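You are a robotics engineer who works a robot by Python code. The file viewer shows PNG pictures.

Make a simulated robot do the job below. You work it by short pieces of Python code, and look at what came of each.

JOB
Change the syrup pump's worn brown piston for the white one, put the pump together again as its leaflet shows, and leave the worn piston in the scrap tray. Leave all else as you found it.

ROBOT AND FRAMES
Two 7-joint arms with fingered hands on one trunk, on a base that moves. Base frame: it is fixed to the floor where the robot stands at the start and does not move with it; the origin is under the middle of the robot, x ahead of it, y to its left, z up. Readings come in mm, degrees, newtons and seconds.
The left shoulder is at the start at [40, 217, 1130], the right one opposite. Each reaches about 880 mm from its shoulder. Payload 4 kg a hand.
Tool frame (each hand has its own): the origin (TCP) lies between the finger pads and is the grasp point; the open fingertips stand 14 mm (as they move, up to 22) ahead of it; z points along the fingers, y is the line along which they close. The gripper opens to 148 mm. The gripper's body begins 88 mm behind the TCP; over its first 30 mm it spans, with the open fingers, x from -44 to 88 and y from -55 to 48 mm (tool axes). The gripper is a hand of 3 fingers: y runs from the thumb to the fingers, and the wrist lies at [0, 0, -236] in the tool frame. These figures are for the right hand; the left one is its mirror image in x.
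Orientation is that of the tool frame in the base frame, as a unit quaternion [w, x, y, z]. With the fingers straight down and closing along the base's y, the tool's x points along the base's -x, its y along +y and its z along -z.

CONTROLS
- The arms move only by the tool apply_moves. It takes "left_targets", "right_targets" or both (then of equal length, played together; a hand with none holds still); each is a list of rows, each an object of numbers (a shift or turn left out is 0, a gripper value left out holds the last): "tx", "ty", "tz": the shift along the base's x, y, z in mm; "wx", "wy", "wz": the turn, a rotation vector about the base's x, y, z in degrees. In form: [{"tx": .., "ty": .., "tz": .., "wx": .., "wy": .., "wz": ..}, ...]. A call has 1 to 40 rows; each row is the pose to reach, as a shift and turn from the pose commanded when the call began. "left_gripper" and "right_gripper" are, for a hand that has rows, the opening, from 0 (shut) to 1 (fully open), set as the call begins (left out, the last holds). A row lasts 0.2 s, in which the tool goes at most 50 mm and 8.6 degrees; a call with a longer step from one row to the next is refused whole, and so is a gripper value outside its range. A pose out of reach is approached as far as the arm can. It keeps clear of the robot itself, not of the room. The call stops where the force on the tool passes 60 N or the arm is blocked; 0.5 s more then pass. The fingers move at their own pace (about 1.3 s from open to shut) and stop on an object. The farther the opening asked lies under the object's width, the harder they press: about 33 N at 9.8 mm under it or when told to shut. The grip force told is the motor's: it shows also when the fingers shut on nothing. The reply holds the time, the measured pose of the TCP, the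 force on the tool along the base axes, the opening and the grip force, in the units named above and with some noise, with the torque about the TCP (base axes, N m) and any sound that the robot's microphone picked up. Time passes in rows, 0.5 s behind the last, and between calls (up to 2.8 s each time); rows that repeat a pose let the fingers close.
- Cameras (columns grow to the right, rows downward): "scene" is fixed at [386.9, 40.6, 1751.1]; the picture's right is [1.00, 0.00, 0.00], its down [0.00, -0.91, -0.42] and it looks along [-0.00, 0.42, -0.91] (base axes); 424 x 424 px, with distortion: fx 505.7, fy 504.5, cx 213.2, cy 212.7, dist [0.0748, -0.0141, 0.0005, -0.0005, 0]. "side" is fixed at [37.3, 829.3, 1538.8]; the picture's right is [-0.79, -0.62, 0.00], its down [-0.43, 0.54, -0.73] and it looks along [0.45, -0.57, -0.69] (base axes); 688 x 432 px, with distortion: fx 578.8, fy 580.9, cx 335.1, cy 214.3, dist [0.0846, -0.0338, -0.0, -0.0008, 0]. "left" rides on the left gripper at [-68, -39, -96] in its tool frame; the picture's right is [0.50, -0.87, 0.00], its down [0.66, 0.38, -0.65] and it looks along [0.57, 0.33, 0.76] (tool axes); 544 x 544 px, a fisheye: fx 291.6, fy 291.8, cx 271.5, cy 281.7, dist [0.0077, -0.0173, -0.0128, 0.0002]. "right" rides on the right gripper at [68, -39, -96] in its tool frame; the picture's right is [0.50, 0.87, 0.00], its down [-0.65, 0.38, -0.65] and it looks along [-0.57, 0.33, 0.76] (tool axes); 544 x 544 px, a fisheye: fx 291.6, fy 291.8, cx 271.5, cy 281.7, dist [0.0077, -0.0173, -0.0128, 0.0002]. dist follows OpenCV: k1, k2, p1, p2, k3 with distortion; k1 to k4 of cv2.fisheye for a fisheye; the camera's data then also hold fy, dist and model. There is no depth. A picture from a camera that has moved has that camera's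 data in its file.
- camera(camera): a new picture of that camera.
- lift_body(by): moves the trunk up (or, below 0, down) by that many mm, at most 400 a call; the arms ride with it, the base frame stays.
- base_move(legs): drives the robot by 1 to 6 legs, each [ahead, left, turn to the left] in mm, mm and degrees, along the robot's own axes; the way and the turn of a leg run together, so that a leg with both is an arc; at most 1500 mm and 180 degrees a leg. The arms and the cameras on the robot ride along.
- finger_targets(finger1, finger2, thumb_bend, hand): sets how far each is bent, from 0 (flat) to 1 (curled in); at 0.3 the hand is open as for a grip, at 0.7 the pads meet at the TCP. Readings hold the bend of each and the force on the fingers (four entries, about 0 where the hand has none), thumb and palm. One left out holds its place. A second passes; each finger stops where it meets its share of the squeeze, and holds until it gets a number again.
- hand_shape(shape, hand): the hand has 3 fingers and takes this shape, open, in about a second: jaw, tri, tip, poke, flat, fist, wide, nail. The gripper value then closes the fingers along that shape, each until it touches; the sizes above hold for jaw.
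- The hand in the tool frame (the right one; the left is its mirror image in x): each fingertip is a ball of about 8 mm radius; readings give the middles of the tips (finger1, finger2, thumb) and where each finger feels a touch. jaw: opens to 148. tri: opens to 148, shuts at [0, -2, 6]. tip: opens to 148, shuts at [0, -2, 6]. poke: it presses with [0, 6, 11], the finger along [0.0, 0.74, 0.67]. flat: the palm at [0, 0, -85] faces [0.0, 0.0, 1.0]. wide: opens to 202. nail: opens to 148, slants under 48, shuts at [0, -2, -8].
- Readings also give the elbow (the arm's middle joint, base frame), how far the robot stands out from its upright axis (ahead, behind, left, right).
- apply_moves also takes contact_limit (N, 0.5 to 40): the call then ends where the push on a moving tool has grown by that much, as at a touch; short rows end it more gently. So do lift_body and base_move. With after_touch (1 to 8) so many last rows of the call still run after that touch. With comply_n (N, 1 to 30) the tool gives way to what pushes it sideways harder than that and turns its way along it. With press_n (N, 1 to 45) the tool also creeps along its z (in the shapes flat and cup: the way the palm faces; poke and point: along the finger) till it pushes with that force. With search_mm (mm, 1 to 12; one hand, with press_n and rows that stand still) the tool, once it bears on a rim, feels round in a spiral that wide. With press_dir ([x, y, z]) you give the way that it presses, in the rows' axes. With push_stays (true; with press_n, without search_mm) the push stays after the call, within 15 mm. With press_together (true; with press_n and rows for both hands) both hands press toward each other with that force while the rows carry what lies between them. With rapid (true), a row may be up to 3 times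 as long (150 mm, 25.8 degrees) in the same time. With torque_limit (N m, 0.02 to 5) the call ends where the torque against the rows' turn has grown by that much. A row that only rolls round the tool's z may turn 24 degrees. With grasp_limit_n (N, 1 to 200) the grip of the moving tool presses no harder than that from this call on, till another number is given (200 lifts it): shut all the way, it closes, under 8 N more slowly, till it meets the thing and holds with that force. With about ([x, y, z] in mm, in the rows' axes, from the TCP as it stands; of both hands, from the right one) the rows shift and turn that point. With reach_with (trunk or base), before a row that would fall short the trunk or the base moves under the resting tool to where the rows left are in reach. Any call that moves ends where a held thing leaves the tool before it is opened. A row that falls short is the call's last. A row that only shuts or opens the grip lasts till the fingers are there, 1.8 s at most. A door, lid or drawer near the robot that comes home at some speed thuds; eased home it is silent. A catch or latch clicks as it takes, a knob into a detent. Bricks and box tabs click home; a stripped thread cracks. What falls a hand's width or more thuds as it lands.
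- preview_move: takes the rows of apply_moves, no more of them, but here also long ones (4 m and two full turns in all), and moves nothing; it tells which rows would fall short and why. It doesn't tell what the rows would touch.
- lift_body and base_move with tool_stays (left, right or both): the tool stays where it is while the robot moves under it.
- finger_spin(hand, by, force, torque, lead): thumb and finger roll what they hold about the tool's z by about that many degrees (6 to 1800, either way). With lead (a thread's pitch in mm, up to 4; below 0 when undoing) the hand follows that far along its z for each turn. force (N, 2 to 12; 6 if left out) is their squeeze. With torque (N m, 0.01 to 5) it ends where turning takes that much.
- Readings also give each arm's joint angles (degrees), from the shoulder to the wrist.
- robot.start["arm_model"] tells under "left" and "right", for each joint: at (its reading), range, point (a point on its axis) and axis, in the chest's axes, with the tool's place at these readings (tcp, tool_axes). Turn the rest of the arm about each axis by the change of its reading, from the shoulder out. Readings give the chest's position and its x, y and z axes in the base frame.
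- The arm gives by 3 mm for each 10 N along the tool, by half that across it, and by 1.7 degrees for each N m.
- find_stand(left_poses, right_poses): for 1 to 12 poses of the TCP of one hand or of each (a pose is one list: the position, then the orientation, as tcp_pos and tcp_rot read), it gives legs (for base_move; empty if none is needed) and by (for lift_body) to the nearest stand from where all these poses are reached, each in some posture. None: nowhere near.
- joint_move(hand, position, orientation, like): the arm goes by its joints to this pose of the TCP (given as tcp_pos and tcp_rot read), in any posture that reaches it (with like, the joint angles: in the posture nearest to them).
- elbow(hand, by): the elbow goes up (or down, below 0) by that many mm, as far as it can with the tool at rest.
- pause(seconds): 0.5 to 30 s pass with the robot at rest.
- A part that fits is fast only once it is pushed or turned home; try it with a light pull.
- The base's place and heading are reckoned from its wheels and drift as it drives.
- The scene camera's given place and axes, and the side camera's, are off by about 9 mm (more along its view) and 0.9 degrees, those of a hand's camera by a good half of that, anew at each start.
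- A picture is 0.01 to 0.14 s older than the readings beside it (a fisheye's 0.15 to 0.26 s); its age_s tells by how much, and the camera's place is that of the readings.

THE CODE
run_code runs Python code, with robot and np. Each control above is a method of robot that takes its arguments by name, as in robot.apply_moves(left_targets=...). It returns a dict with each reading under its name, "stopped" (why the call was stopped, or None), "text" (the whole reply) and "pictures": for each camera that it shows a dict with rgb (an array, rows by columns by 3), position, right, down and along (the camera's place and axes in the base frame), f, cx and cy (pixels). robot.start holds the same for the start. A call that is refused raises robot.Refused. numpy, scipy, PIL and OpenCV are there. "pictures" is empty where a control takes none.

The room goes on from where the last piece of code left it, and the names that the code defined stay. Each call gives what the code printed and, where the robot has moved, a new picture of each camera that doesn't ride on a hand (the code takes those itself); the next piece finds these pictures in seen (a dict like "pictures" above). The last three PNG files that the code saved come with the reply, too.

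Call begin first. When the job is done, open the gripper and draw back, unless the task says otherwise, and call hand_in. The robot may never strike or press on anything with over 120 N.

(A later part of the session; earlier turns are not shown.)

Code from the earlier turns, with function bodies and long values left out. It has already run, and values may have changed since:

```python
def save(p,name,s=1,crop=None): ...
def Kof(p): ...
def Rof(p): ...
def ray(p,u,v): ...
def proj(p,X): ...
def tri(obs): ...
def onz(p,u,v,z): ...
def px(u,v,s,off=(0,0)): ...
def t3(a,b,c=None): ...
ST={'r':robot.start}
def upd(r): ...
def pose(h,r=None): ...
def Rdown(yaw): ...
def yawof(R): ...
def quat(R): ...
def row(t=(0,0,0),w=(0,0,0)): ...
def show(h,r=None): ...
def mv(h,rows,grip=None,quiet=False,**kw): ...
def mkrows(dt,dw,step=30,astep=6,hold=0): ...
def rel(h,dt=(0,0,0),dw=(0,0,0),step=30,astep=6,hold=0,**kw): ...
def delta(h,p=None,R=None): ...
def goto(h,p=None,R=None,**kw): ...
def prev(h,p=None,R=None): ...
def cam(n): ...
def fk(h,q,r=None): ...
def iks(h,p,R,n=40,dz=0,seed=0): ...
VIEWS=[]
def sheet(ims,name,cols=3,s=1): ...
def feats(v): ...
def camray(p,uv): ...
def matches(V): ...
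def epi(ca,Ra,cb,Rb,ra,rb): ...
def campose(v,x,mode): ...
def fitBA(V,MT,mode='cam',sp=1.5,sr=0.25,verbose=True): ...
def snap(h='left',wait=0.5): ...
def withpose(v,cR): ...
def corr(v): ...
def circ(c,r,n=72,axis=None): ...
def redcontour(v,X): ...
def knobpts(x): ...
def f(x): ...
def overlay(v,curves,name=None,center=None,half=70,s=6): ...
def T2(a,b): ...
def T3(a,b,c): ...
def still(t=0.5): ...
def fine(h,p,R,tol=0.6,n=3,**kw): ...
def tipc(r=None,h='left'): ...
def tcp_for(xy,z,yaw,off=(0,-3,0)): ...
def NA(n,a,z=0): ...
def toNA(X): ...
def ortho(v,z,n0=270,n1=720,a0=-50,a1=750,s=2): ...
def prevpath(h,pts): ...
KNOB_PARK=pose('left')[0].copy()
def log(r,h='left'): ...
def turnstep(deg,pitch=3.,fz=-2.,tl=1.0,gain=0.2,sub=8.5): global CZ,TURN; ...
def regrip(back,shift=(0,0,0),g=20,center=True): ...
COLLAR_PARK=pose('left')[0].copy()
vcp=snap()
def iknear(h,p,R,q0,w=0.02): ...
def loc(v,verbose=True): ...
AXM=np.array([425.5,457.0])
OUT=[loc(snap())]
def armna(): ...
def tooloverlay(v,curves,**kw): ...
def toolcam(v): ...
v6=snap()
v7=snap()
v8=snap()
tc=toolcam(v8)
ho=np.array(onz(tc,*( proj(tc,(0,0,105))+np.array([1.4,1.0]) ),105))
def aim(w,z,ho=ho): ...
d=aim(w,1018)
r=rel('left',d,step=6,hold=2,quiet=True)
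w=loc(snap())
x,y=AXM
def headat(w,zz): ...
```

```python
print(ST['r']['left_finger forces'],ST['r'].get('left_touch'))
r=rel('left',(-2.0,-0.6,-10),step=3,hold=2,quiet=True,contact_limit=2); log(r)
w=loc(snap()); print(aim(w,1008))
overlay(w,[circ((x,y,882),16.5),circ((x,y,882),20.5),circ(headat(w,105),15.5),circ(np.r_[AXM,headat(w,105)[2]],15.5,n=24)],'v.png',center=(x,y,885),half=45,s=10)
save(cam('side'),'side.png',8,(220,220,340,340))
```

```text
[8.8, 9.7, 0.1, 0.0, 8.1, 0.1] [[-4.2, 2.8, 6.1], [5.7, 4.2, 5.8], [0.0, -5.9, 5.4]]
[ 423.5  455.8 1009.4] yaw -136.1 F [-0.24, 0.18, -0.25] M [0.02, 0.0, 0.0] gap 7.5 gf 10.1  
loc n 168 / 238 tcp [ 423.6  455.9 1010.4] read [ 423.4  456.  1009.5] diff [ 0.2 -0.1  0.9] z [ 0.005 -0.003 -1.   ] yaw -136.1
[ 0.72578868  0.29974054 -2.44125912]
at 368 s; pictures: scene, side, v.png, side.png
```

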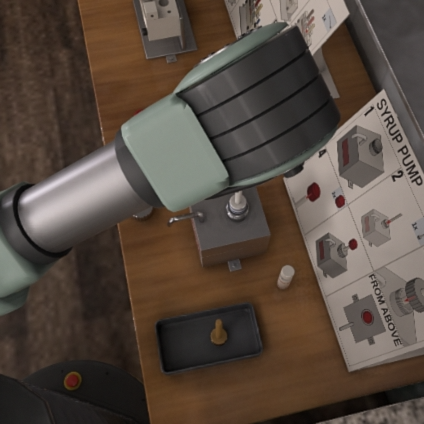

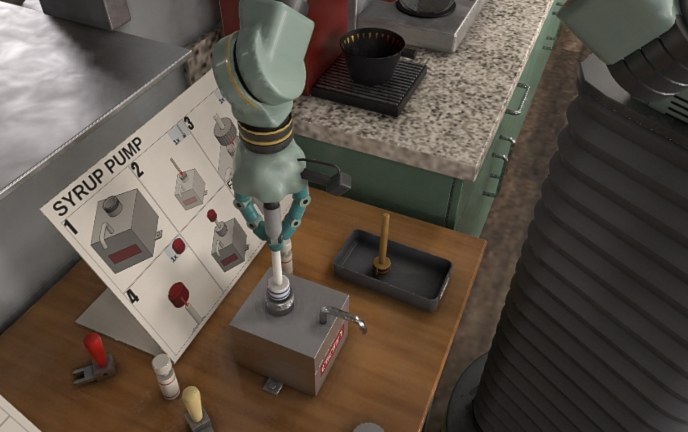

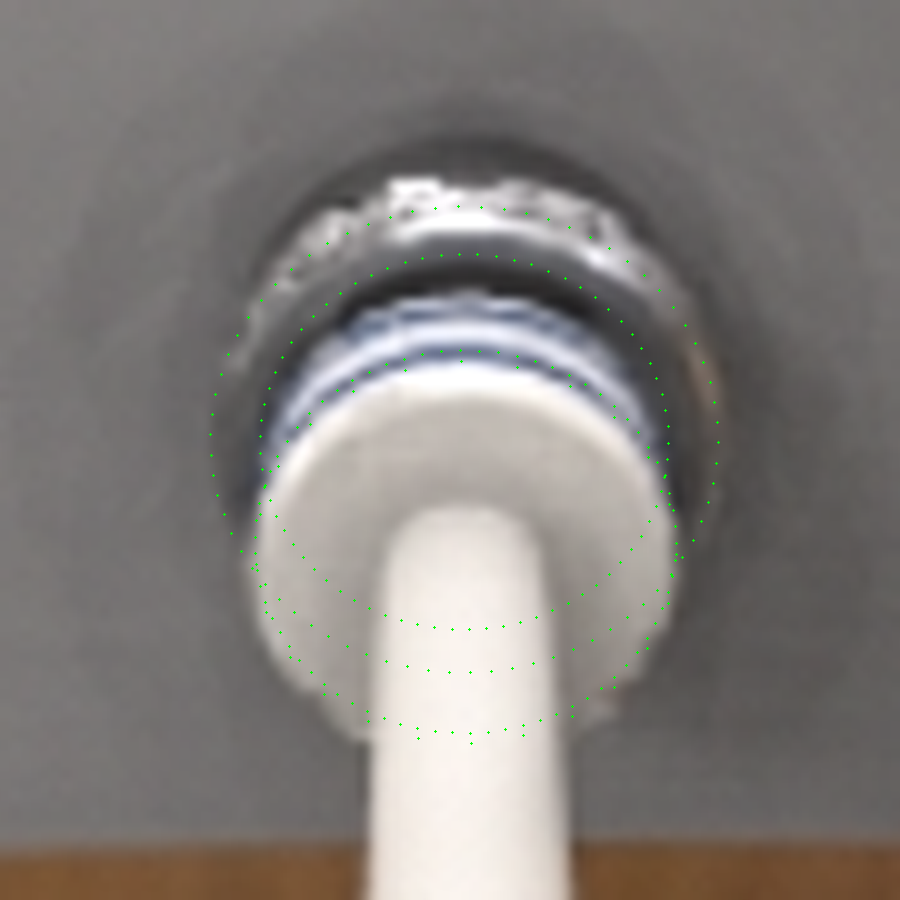

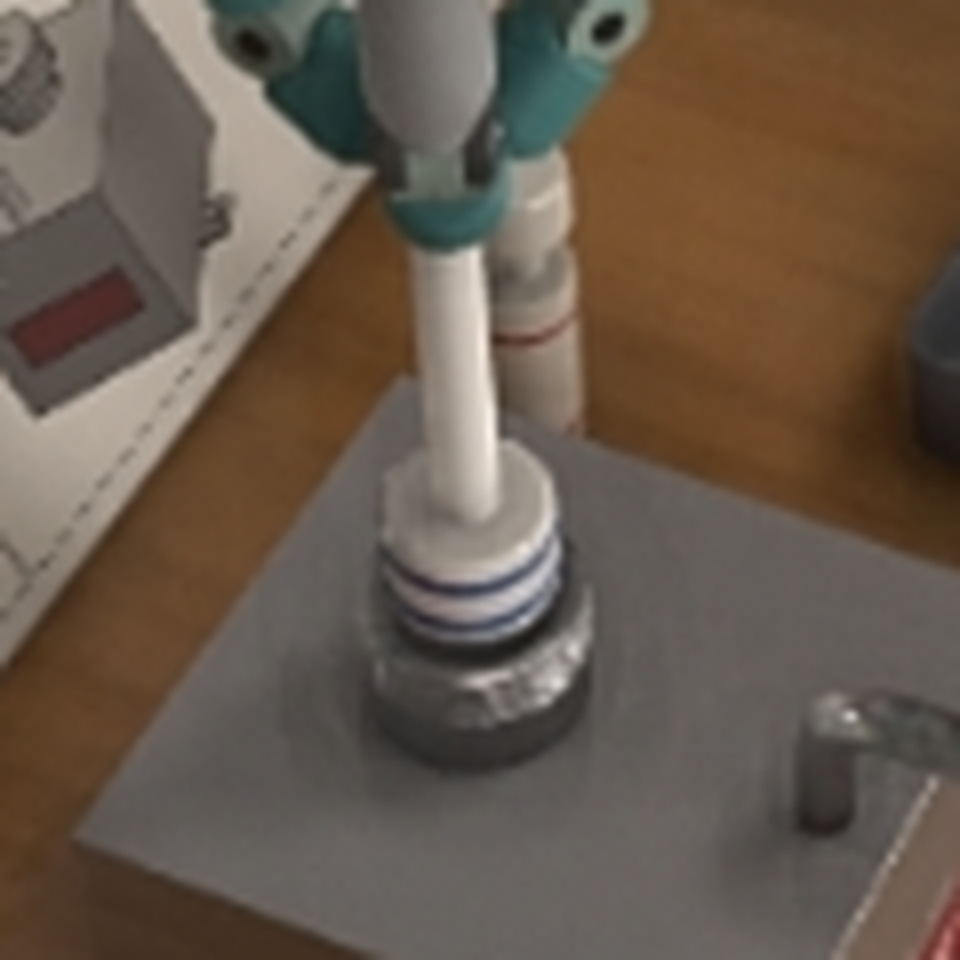

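```python
r=rel('left',(0.3,0.3,-20),step=1.2,hold=2,quiet=True,contact_limit=2.5); log(r)
w=loc(snap()); ims=[w]
if not r['stopped']:
    r=rel('left',(0.4,0.3,-30),step=2,hold=2,quiet=True,contact_limit=2.5); log(r)
    w=loc(snap()); ims.append(w)
sheet([x_['rgb'][110:350,152:392] for x_ in ims],'v.png',2,3.5)
save(cam('side'),'side.png',8,(220,220,340,340))
```

```text
[421.2 455.9 990.7] yaw -136.1 F [0.2, 0.34, -0.56] M [-0.01, 0.02, 0.01] gap 7.5 gf 10.0  
loc n 121 / 205 tcp [423.2 455.4 991. ] read [421.2 455.9 990.7] diff [ 2.  -0.5  0.3] z [ 0.005 -0.004 -1.   ] yaw -136.1
[421.1 457.8 958.1] yaw -136.1 F [0.06, 0.01, -0.87] M [-0.03, -0.02, 0.0] gap 7.5 gf 9.5  
loc n 74 / 146 tcp [422.7 457.6 958.6] read [421.1 457.7 958.2] diff [ 1.6 -0.1  0.4] z [ 0.004 -0.003 -1.   ] yaw -136.0
at 377 s; pictures: scene, side, v.png, side.png
```

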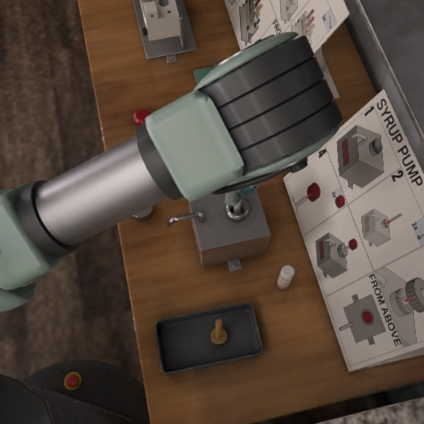

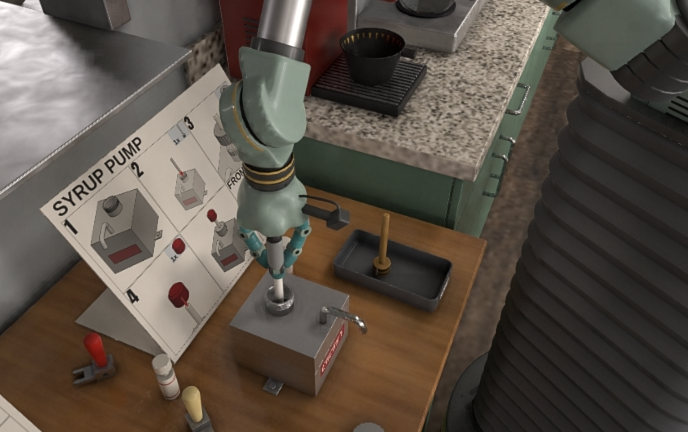

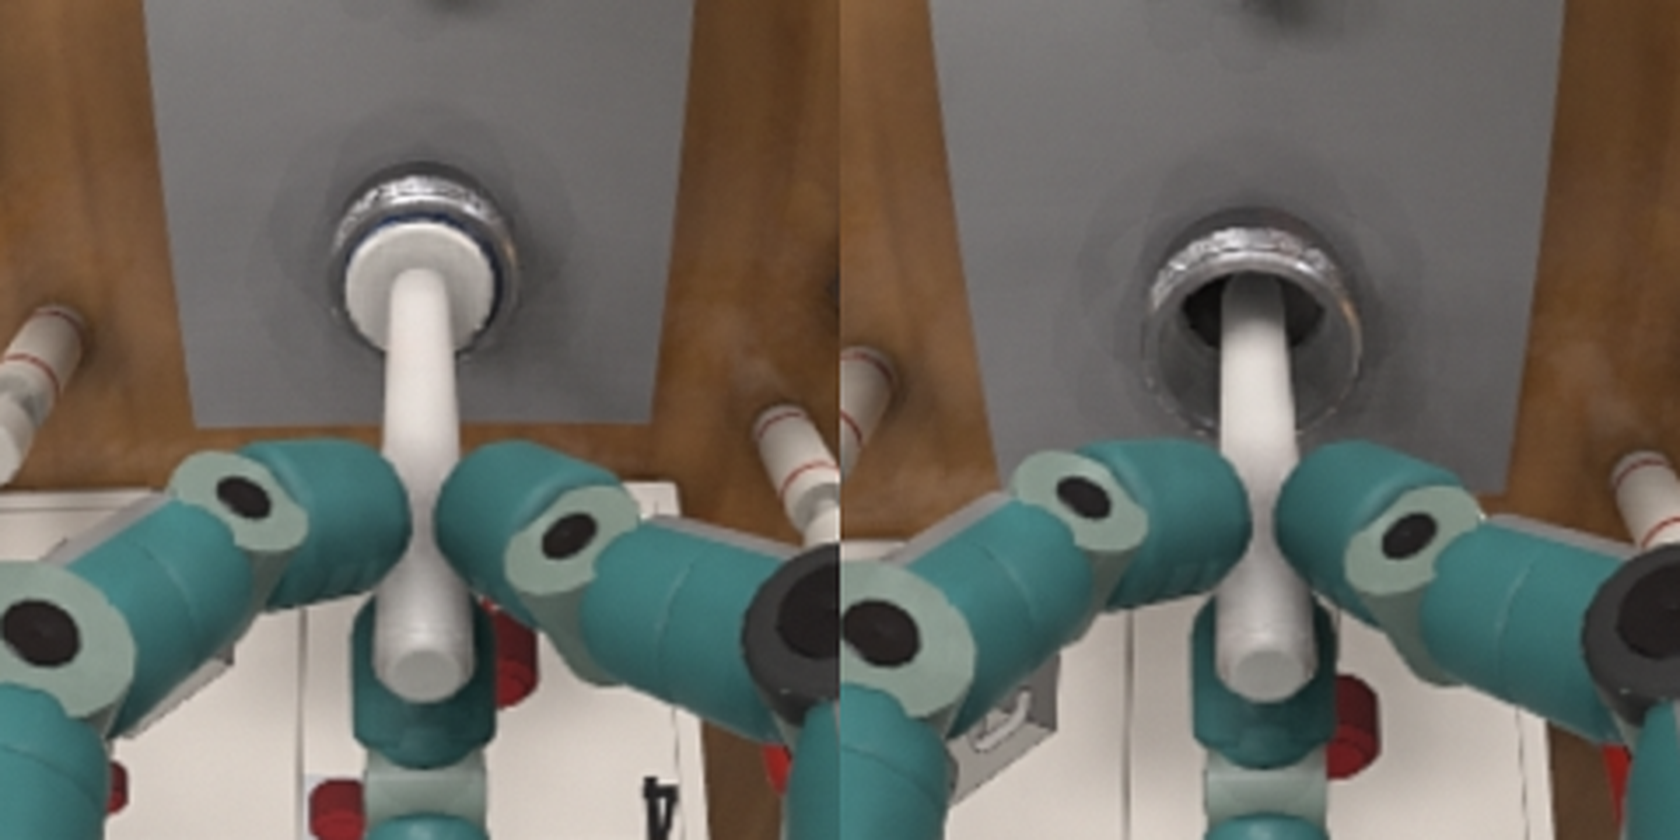

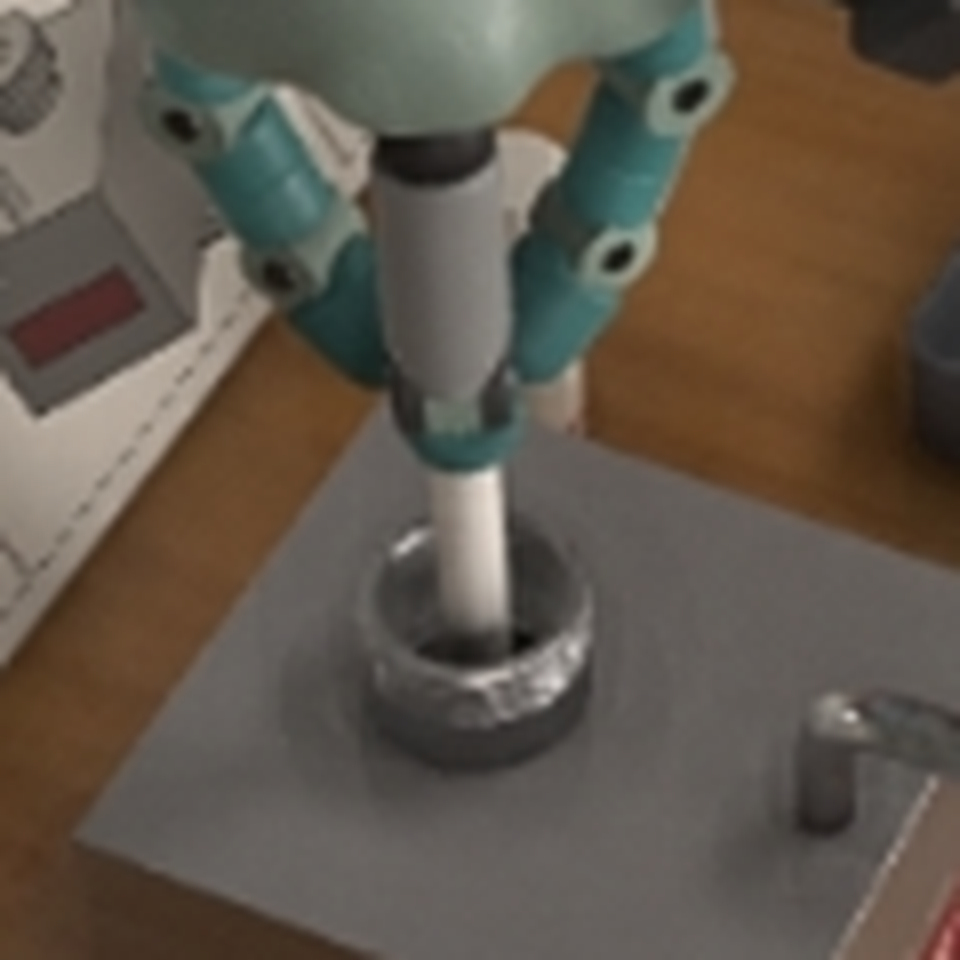

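```python
r=rel('left',(1.8,-1.0,-5),step=1.5,hold=1,quiet=True,contact_limit=3); log(r)
r=rel('left',(0,0,-18),step=1,hold=1,quiet=True,contact_limit=4); log(r)
r=still(1); log(r)
w=loc(snap()); print(r['left_finger forces'],r.get('left_touch'))
sheet([x_['rgb'][110:350,152:392] for x_ in (w,OUT[0])],'v.png',2,3.5)
```

```text
[424.8 458.6 953.9] yaw -136.1 F [0.2, 0.1, -1.6] M [-0.03, 0.0, 0.0] gap 8.8 gf 10.1  
[423.9 455.5 940.7] yaw -136.1 F [0.3, 0.1, 0.0] M [0.0, 0.01, 0.01] gap 8.0 gf 13.8 stopped in row 17 (left hand): the force on the tool changed by as much as was asked; the  
[424.1 455.9 940.6] yaw -136.1 F [0.03, 0.0, 1.41] M [0.03, 0.0, -0.02] gap 8.0 gf 13.9  
loc n 55 / 127 tcp [424.4 455.5 941.8] read [424.1 455.9 940.6] diff [ 0.3 -0.4  1.2] z [ 0.005 -0.003 -1.   ] yaw -136.1
[12.7, 12.7, 0.0, 0.0, 11.8, 0.0] [[-3.7, 2.8, 6.2], [6.1, 3.9, 5.1], [-0.3, -5.3, 5.3]]
at 383 s; pictures: scene, side, v.png
```

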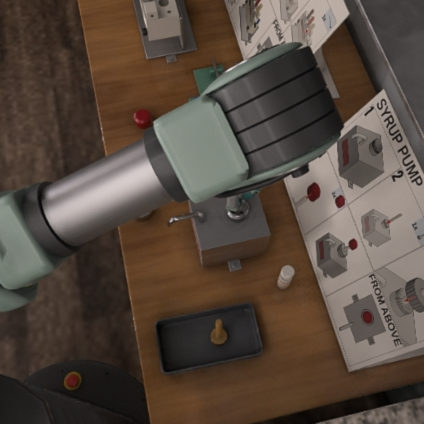

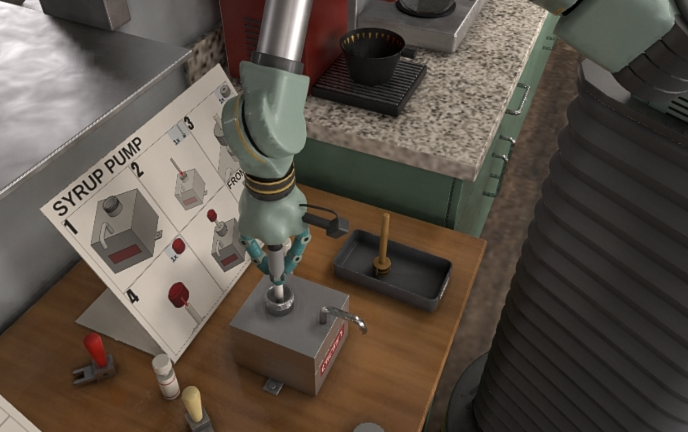

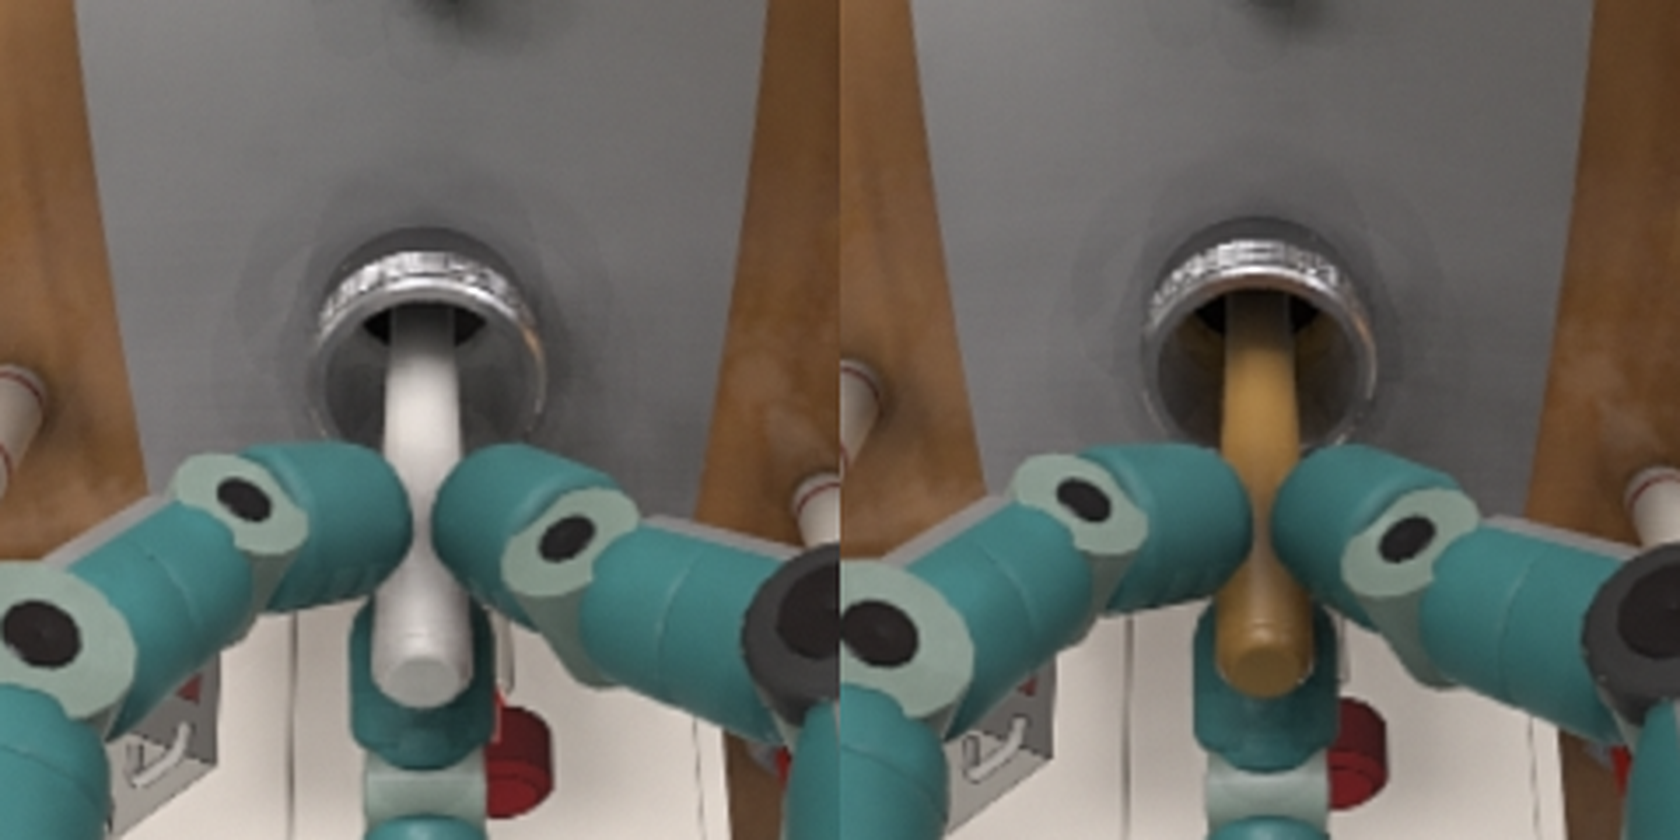

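```python
r=mv('left',[row((0.5,1.0,0))]*3,grip=0.0,grasp_limit_n=3,quiet=True); log(r)
r=mv('left',[row()],grip=0.28,quiet=True); log(r)
r=rel('left',(0,0,58),step=10,hold=1,quiet=True); log(r)
wr=loc(snap())
overlay(wr,[circ((x,y,882),16.5),circ((x,y,954),4.5)],'v.png',center=(x,y,915),half=60,s=7)
r=rel('left',(-40,-20,140),step=25,hold=1,quiet=True,grip=0.44); log(r)
r=upd(robot.base_move(legs=[[0,0,18]])); log(r); print(r['robot x, y, heading'],r['chest position'],r['left_joint angles'])
prevpath('left',[(np.r_[COLLAR_PARK[:2],1050],Rdown(-136)),(np.r_[COLLAR_PARK[:2],770],Rdown(-136))])
prevpath('left',[(np.r_[KNOB_PARK[:2],1050],Rdown(-136)),(np.r_[KNOB_PARK[:2],770],Rdown(-136))])
```

```text
[424.3 457.6 940.5] yaw -136.1 F [-0.67, 0.12, 1.84] M [0.0, 0.01, 0.0] gap 8.9 gf 3.6  
[424.  457.6 940.9] yaw -136.1 F [0.0, 0.16, 1.04] M [0.03, 0.02, 0.0] gap 42.1 gf 0.0  
[423.8 457.3 999.7] yaw -136.1 F [-0.3, -0.2, -0.6] M [-0.01, 0.0, 0.01] gap 41.9 gf 0.0  
loc n 186 / 266 tcp [425.5 457.  999.8] read [424.2 457.5 999.4] diff [ 1.3 -0.5  0.4] z [ 0.006 -0.003 -1.   ] yaw -136.1
[ 384.5  435.9 1138.2] yaw -135.9 F [0.0, -0.1, -0.2] M [-0.01, -0.02, 0.01] gap 65.3 gf 0.1  
[ 229.8  532.  1137.5] yaw -117.9 F [-0.3, 0.3, -0.2] M [0.03, 0.02, 0.01] gap 65.3 gf 0.1  
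[-2.5, 0.8, 0.4] [5.1, -0.1, 1271.5] [139.0, 10.0, 104.8, 120.3, 35.2, 59.9, 26.2]
every row is in reach
left fingertips at the last pose, as now bent (base frame): [[215.0, 470.0, 764.0], [265.0, 519.0, 764.0], [198.0, 538.0, 764.0]]
every row is in reach
left fingertips at the last pose, as now bent (base frame): [[202.0, 697.0, 764.0], [253.0, 745.0, 764.0], [186.0, 764.0, 764.0]]
at 391 s; pictures: scene, side, v.png
```

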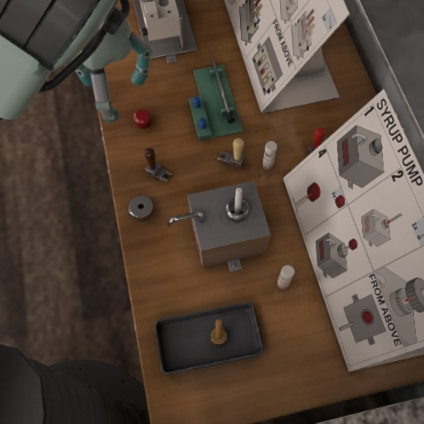

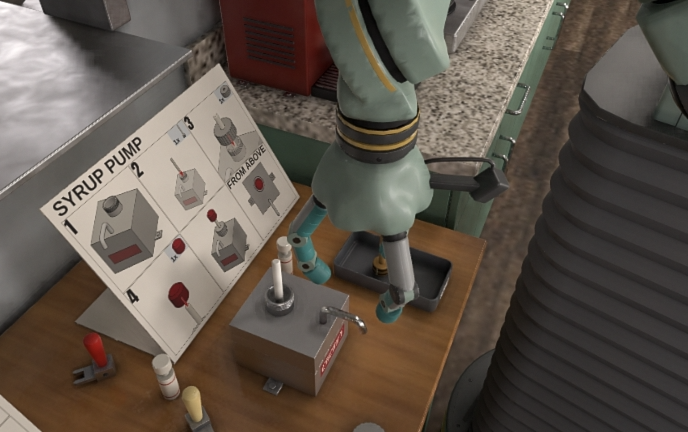

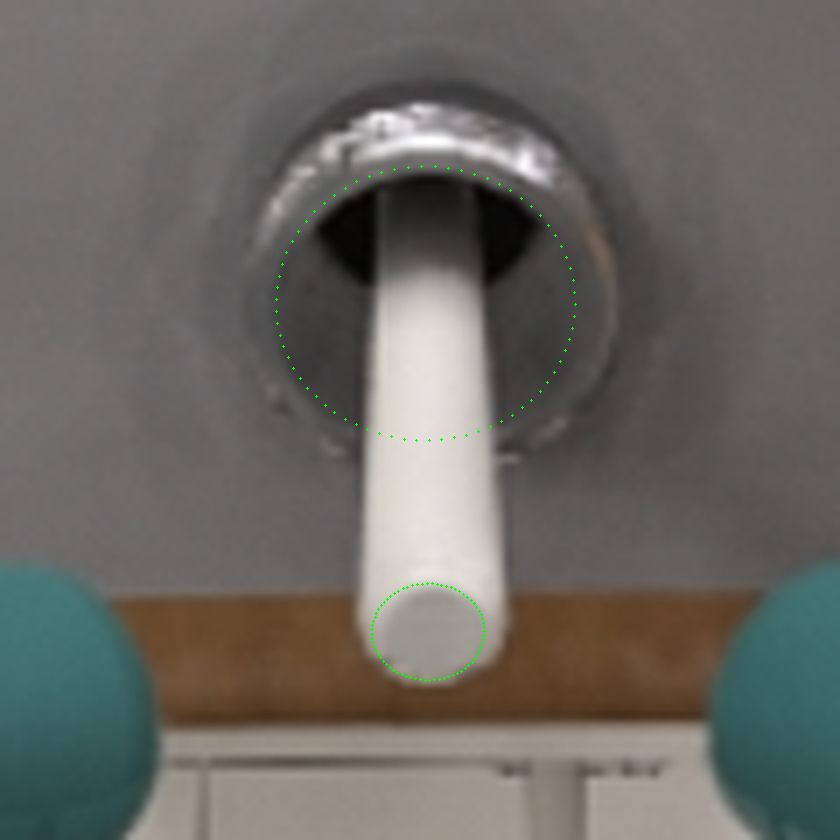

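```python
r=goto('left',np.r_[COLLAR_PARK[:2],1000],Rdown(-136),step=25,hold=1,quiet=True); log(r)
w=loc(snap())
r=goto('left',np.r_[COLLAR_PARK[:2],900],Rdown(-136),step=20,hold=1,quiet=True); log(r)
v=snap()
r=goto('left',np.r_[COLLAR_PARK[:2],815],Rdown(-136),step=10,hold=1,quiet=True,contact_limit=4); log(r)
v=snap()
sheet([tooloverlay(a,[circ((0,0,a['tcp'][2]-781),25.5),circ((0,0,a['tcp'][2]-781),7)],center=(0,0,34),half=70,s=6) for a in (v,vcp)],'v.png',2)
print(vcp['tcp'])
```

```text
[227.3 509.3 999.9] yaw -135.8 F [-0.3, 0.1, -0.3] M [0.01, 0.0, 0.03] gap 65.3 gf 0.0  
loc n 61 / 109 tcp [ 227.1  509.3 1000.6] read [227.2 509.7 999.9] diff [-0.1 -0.4  0.7] z [-0.002 -0.004 -1.   ] yaw -135.9
[223.4 508.1 897.6] yaw -136.4 F [-0.5, -0.3, -0.8] M [0.02, 0.0, -0.01] gap 65.3 gf 0.0  
[226.9 506.8 818. ] yaw -135.8 F [-0.2, -0.1, -0.1] M [0.01, 0.01, 0.02] gap 65.3 gf 0.0  
[225.5 506.9 813.9]
at 400 s; pictures: scene, side, v.png
```

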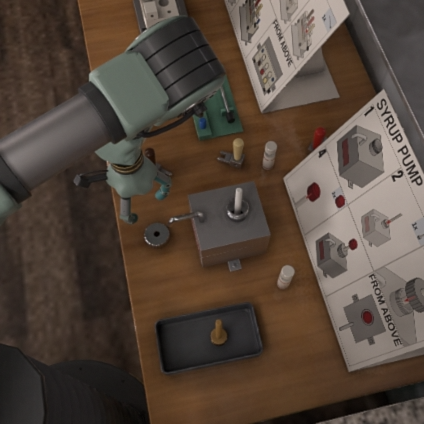

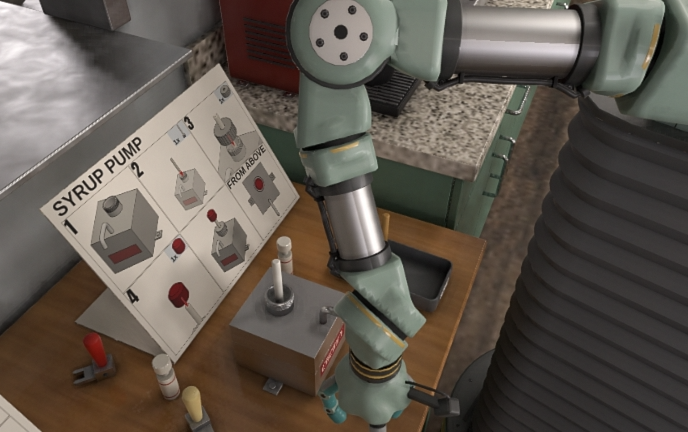

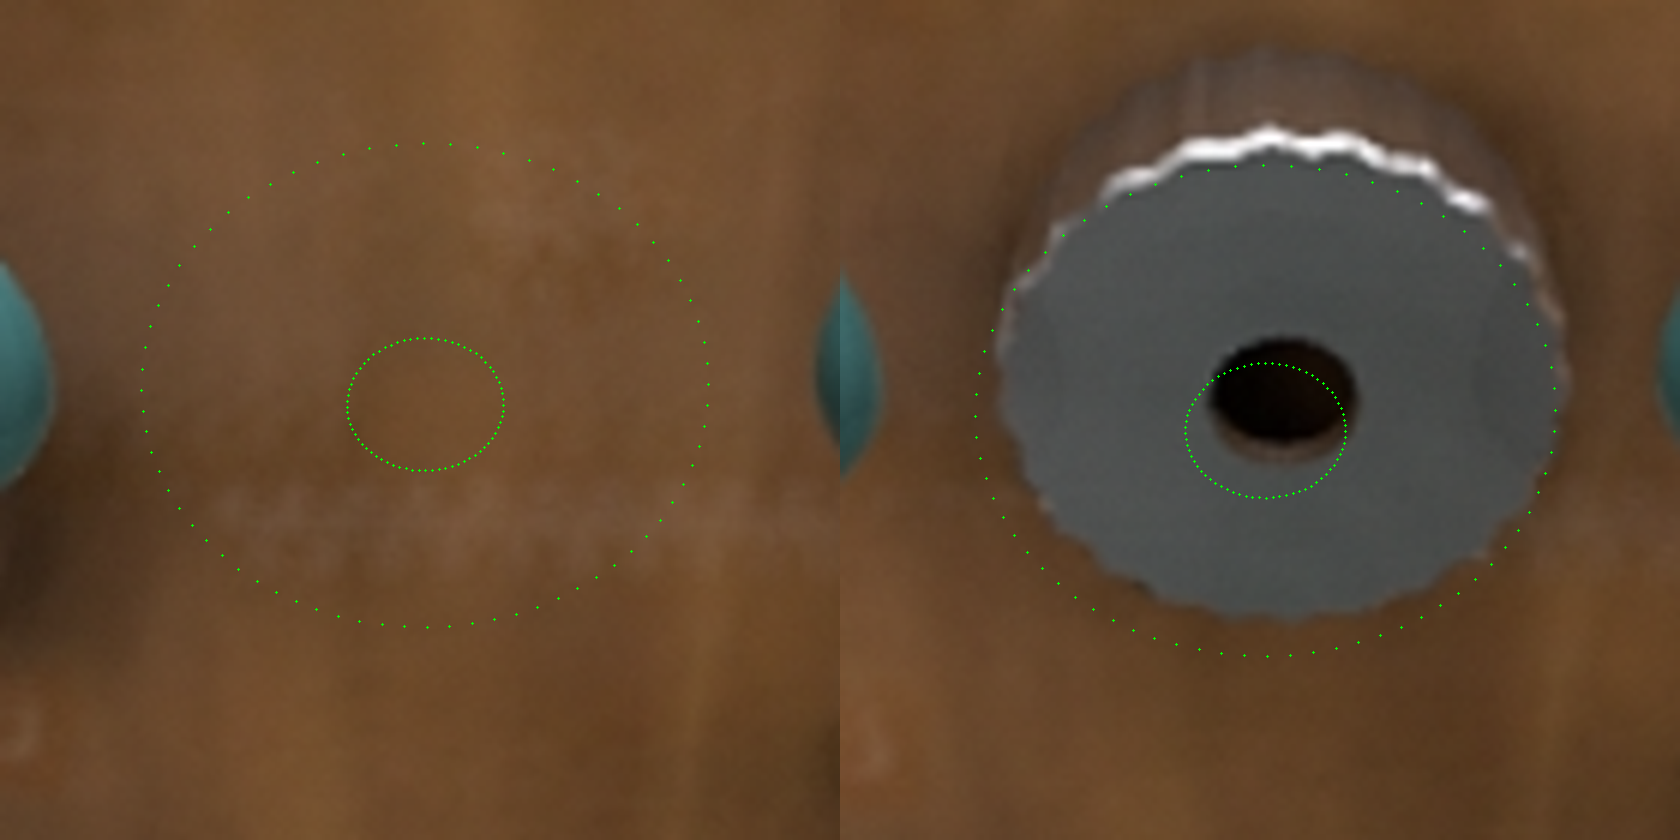

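```python
sheet(VIEWS[-3:],'v.png',3,1.25)
print([a['tcp'] for a in VIEWS[-3:]])
sc=cam('scene'); save(sc,'scene.png',5,(80,90,300,390))
r=still(1); print(r['text'][-400:])
```

```text
[array([227.2, 509.7, 999.9]), array([223.9, 508.3, 898.1]), array([226.8, 506.7, 818.3])]
41.2, 5.9], [-70.8, 41.0, 5.9], [1.1, -83.0, 6.5]]
right_joint angles: [121.7, 37.7, -78.2, 118.6, -99.3, 129.7, 131.4]
right_elbow: [300.8, -414.0, 1440.2]
trunk travel left (down, up): [-442.0, 64.0]
robot x, y, heading: [-2.5, 0.8, 0.4]
stands out: [422.0, 276.0, 568.0, 484.0]
chest position: [4.9, 1.3, 1271.4]
chest axes: [[1.0, 0.0049, -0.0038], [-0.0049, 1.0, -0.0009], [0.0038, 0.0009, 1.0]]
at 401 s; pictures: scene, side, scene.png
```

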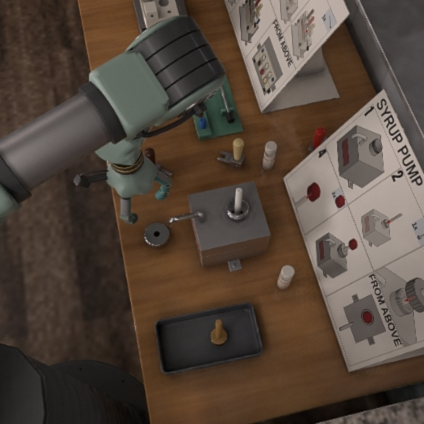

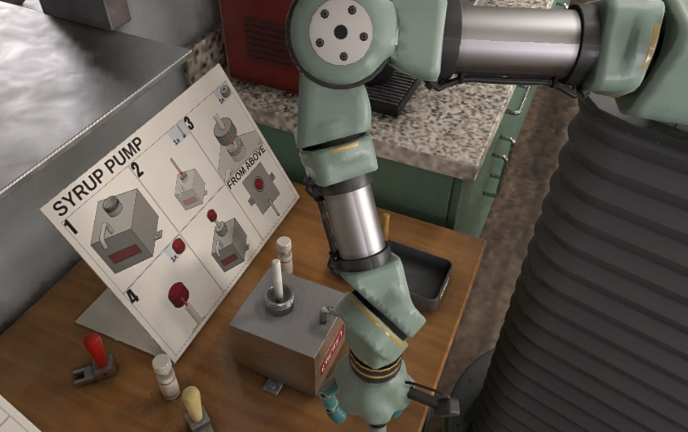

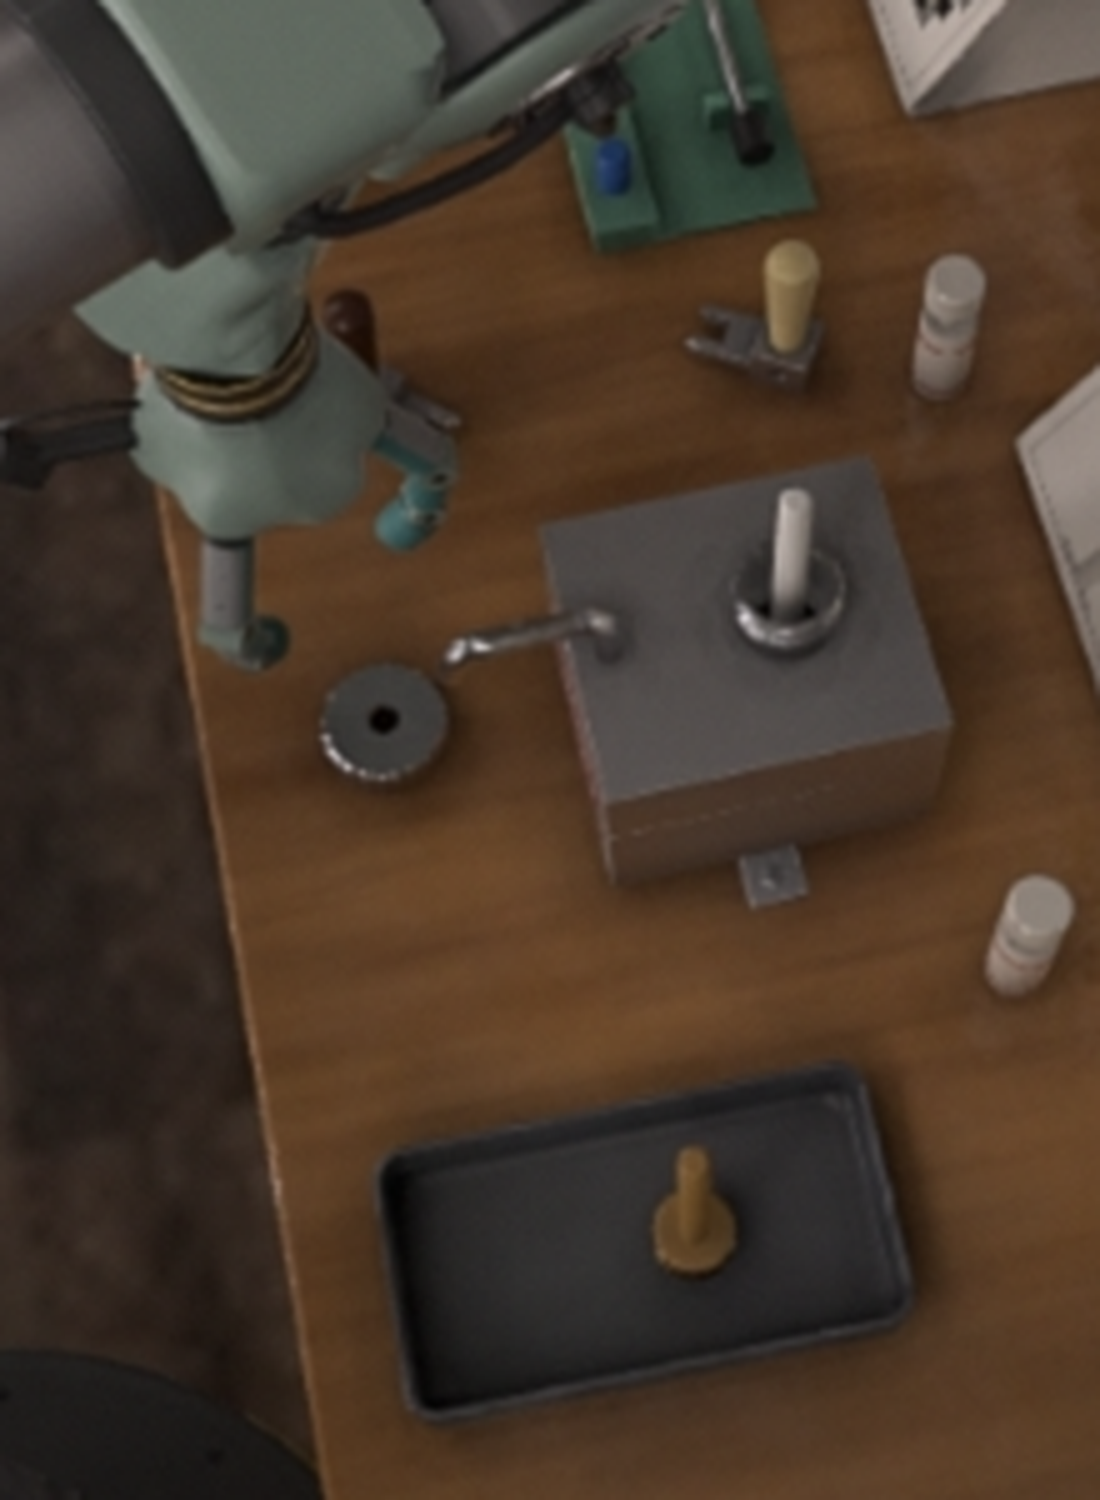

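View /workdir/runs/start0/v.png

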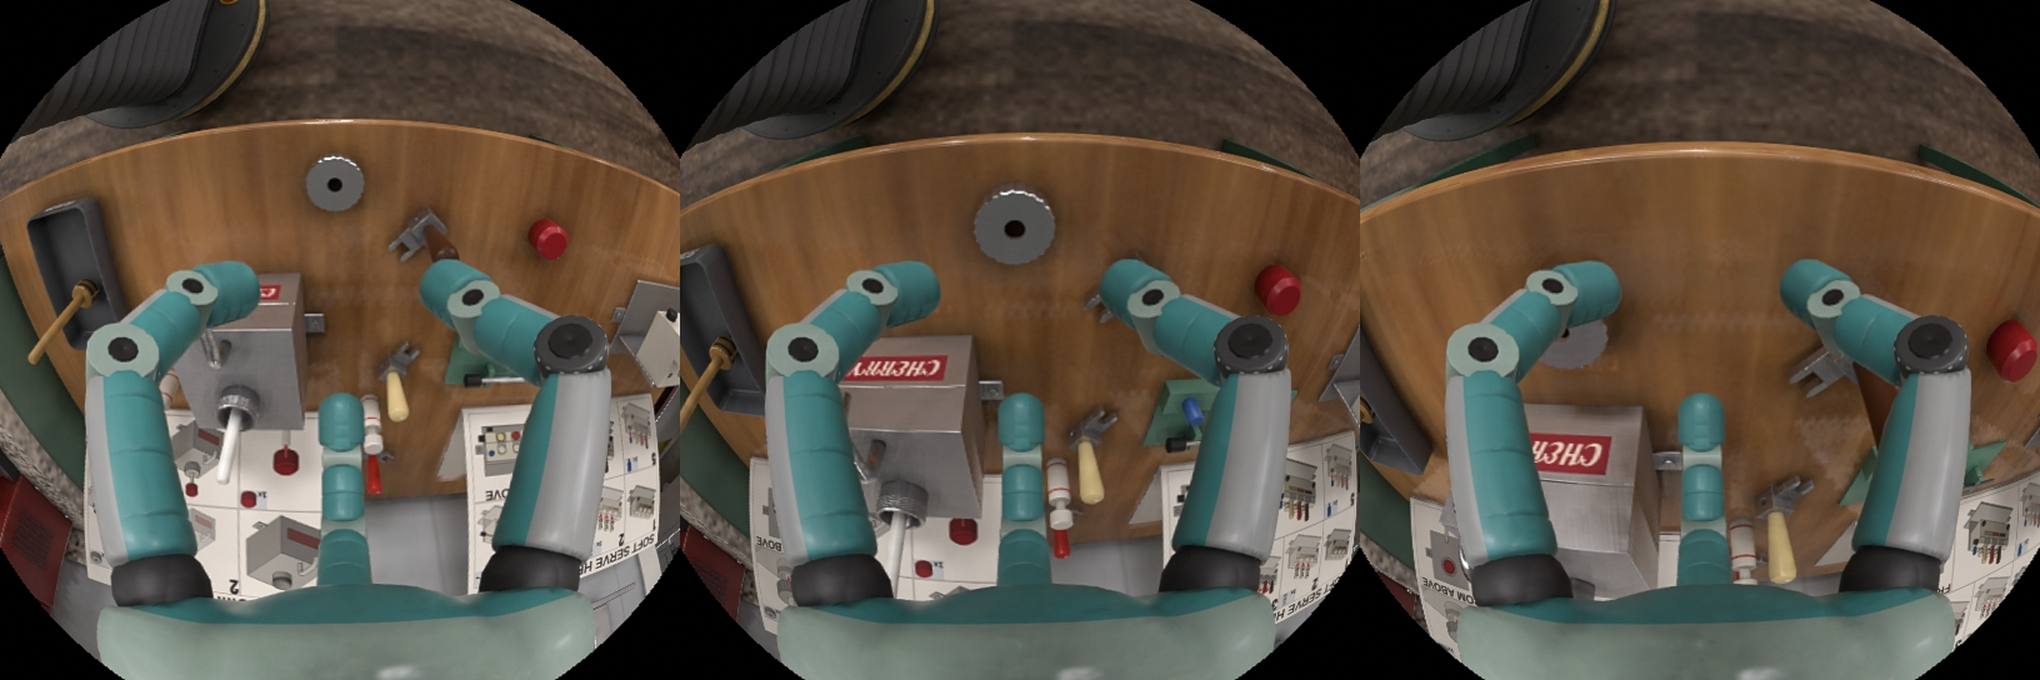

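```python
r=rel('left',(0,0,130),step=15,hold=1,quiet=True); log(r)
va=snap(); wa=loc(va)
r=goto('left',np.r_[NA(370,360)[:2],960],Rdown(-136),step=15,hold=1,quiet=True); log(r)
vb=snap(); wb=loc(vb)
save(va,'a.png',4,(60,60,360,360)); save(vb,'b.png',4,(122,30,422,330))
```

```text
[228.1 507.8 948.2] yaw -135.8 F [0.0, -0.7, -0.5] M [-0.05, -0.01, 0.01] gap 65.3 gf 0.1  
loc n 31 / 53 tcp [227.8 508.1 956.5] read [228.5 507.6 947.9] diff [-0.7  0.5  8.6] z [-0.017 -0.006 -1.   ] yaw -136.0
[268.3 439.3 958. ] yaw -135.8 F [-0.4, 0.6, 0.2] M [0.0, 0.01, 0.01] gap 65.3 gf 0.1  
loc n 147 / 197 tcp [269.  438.6 959.2] read [268.1 439.4 957.9] diff [ 0.9 -0.8  1.3] z [-0.001  0.001 -1.   ] yaw -135.8
at 407 s; pictures: scene, side, a.png, b.png
```

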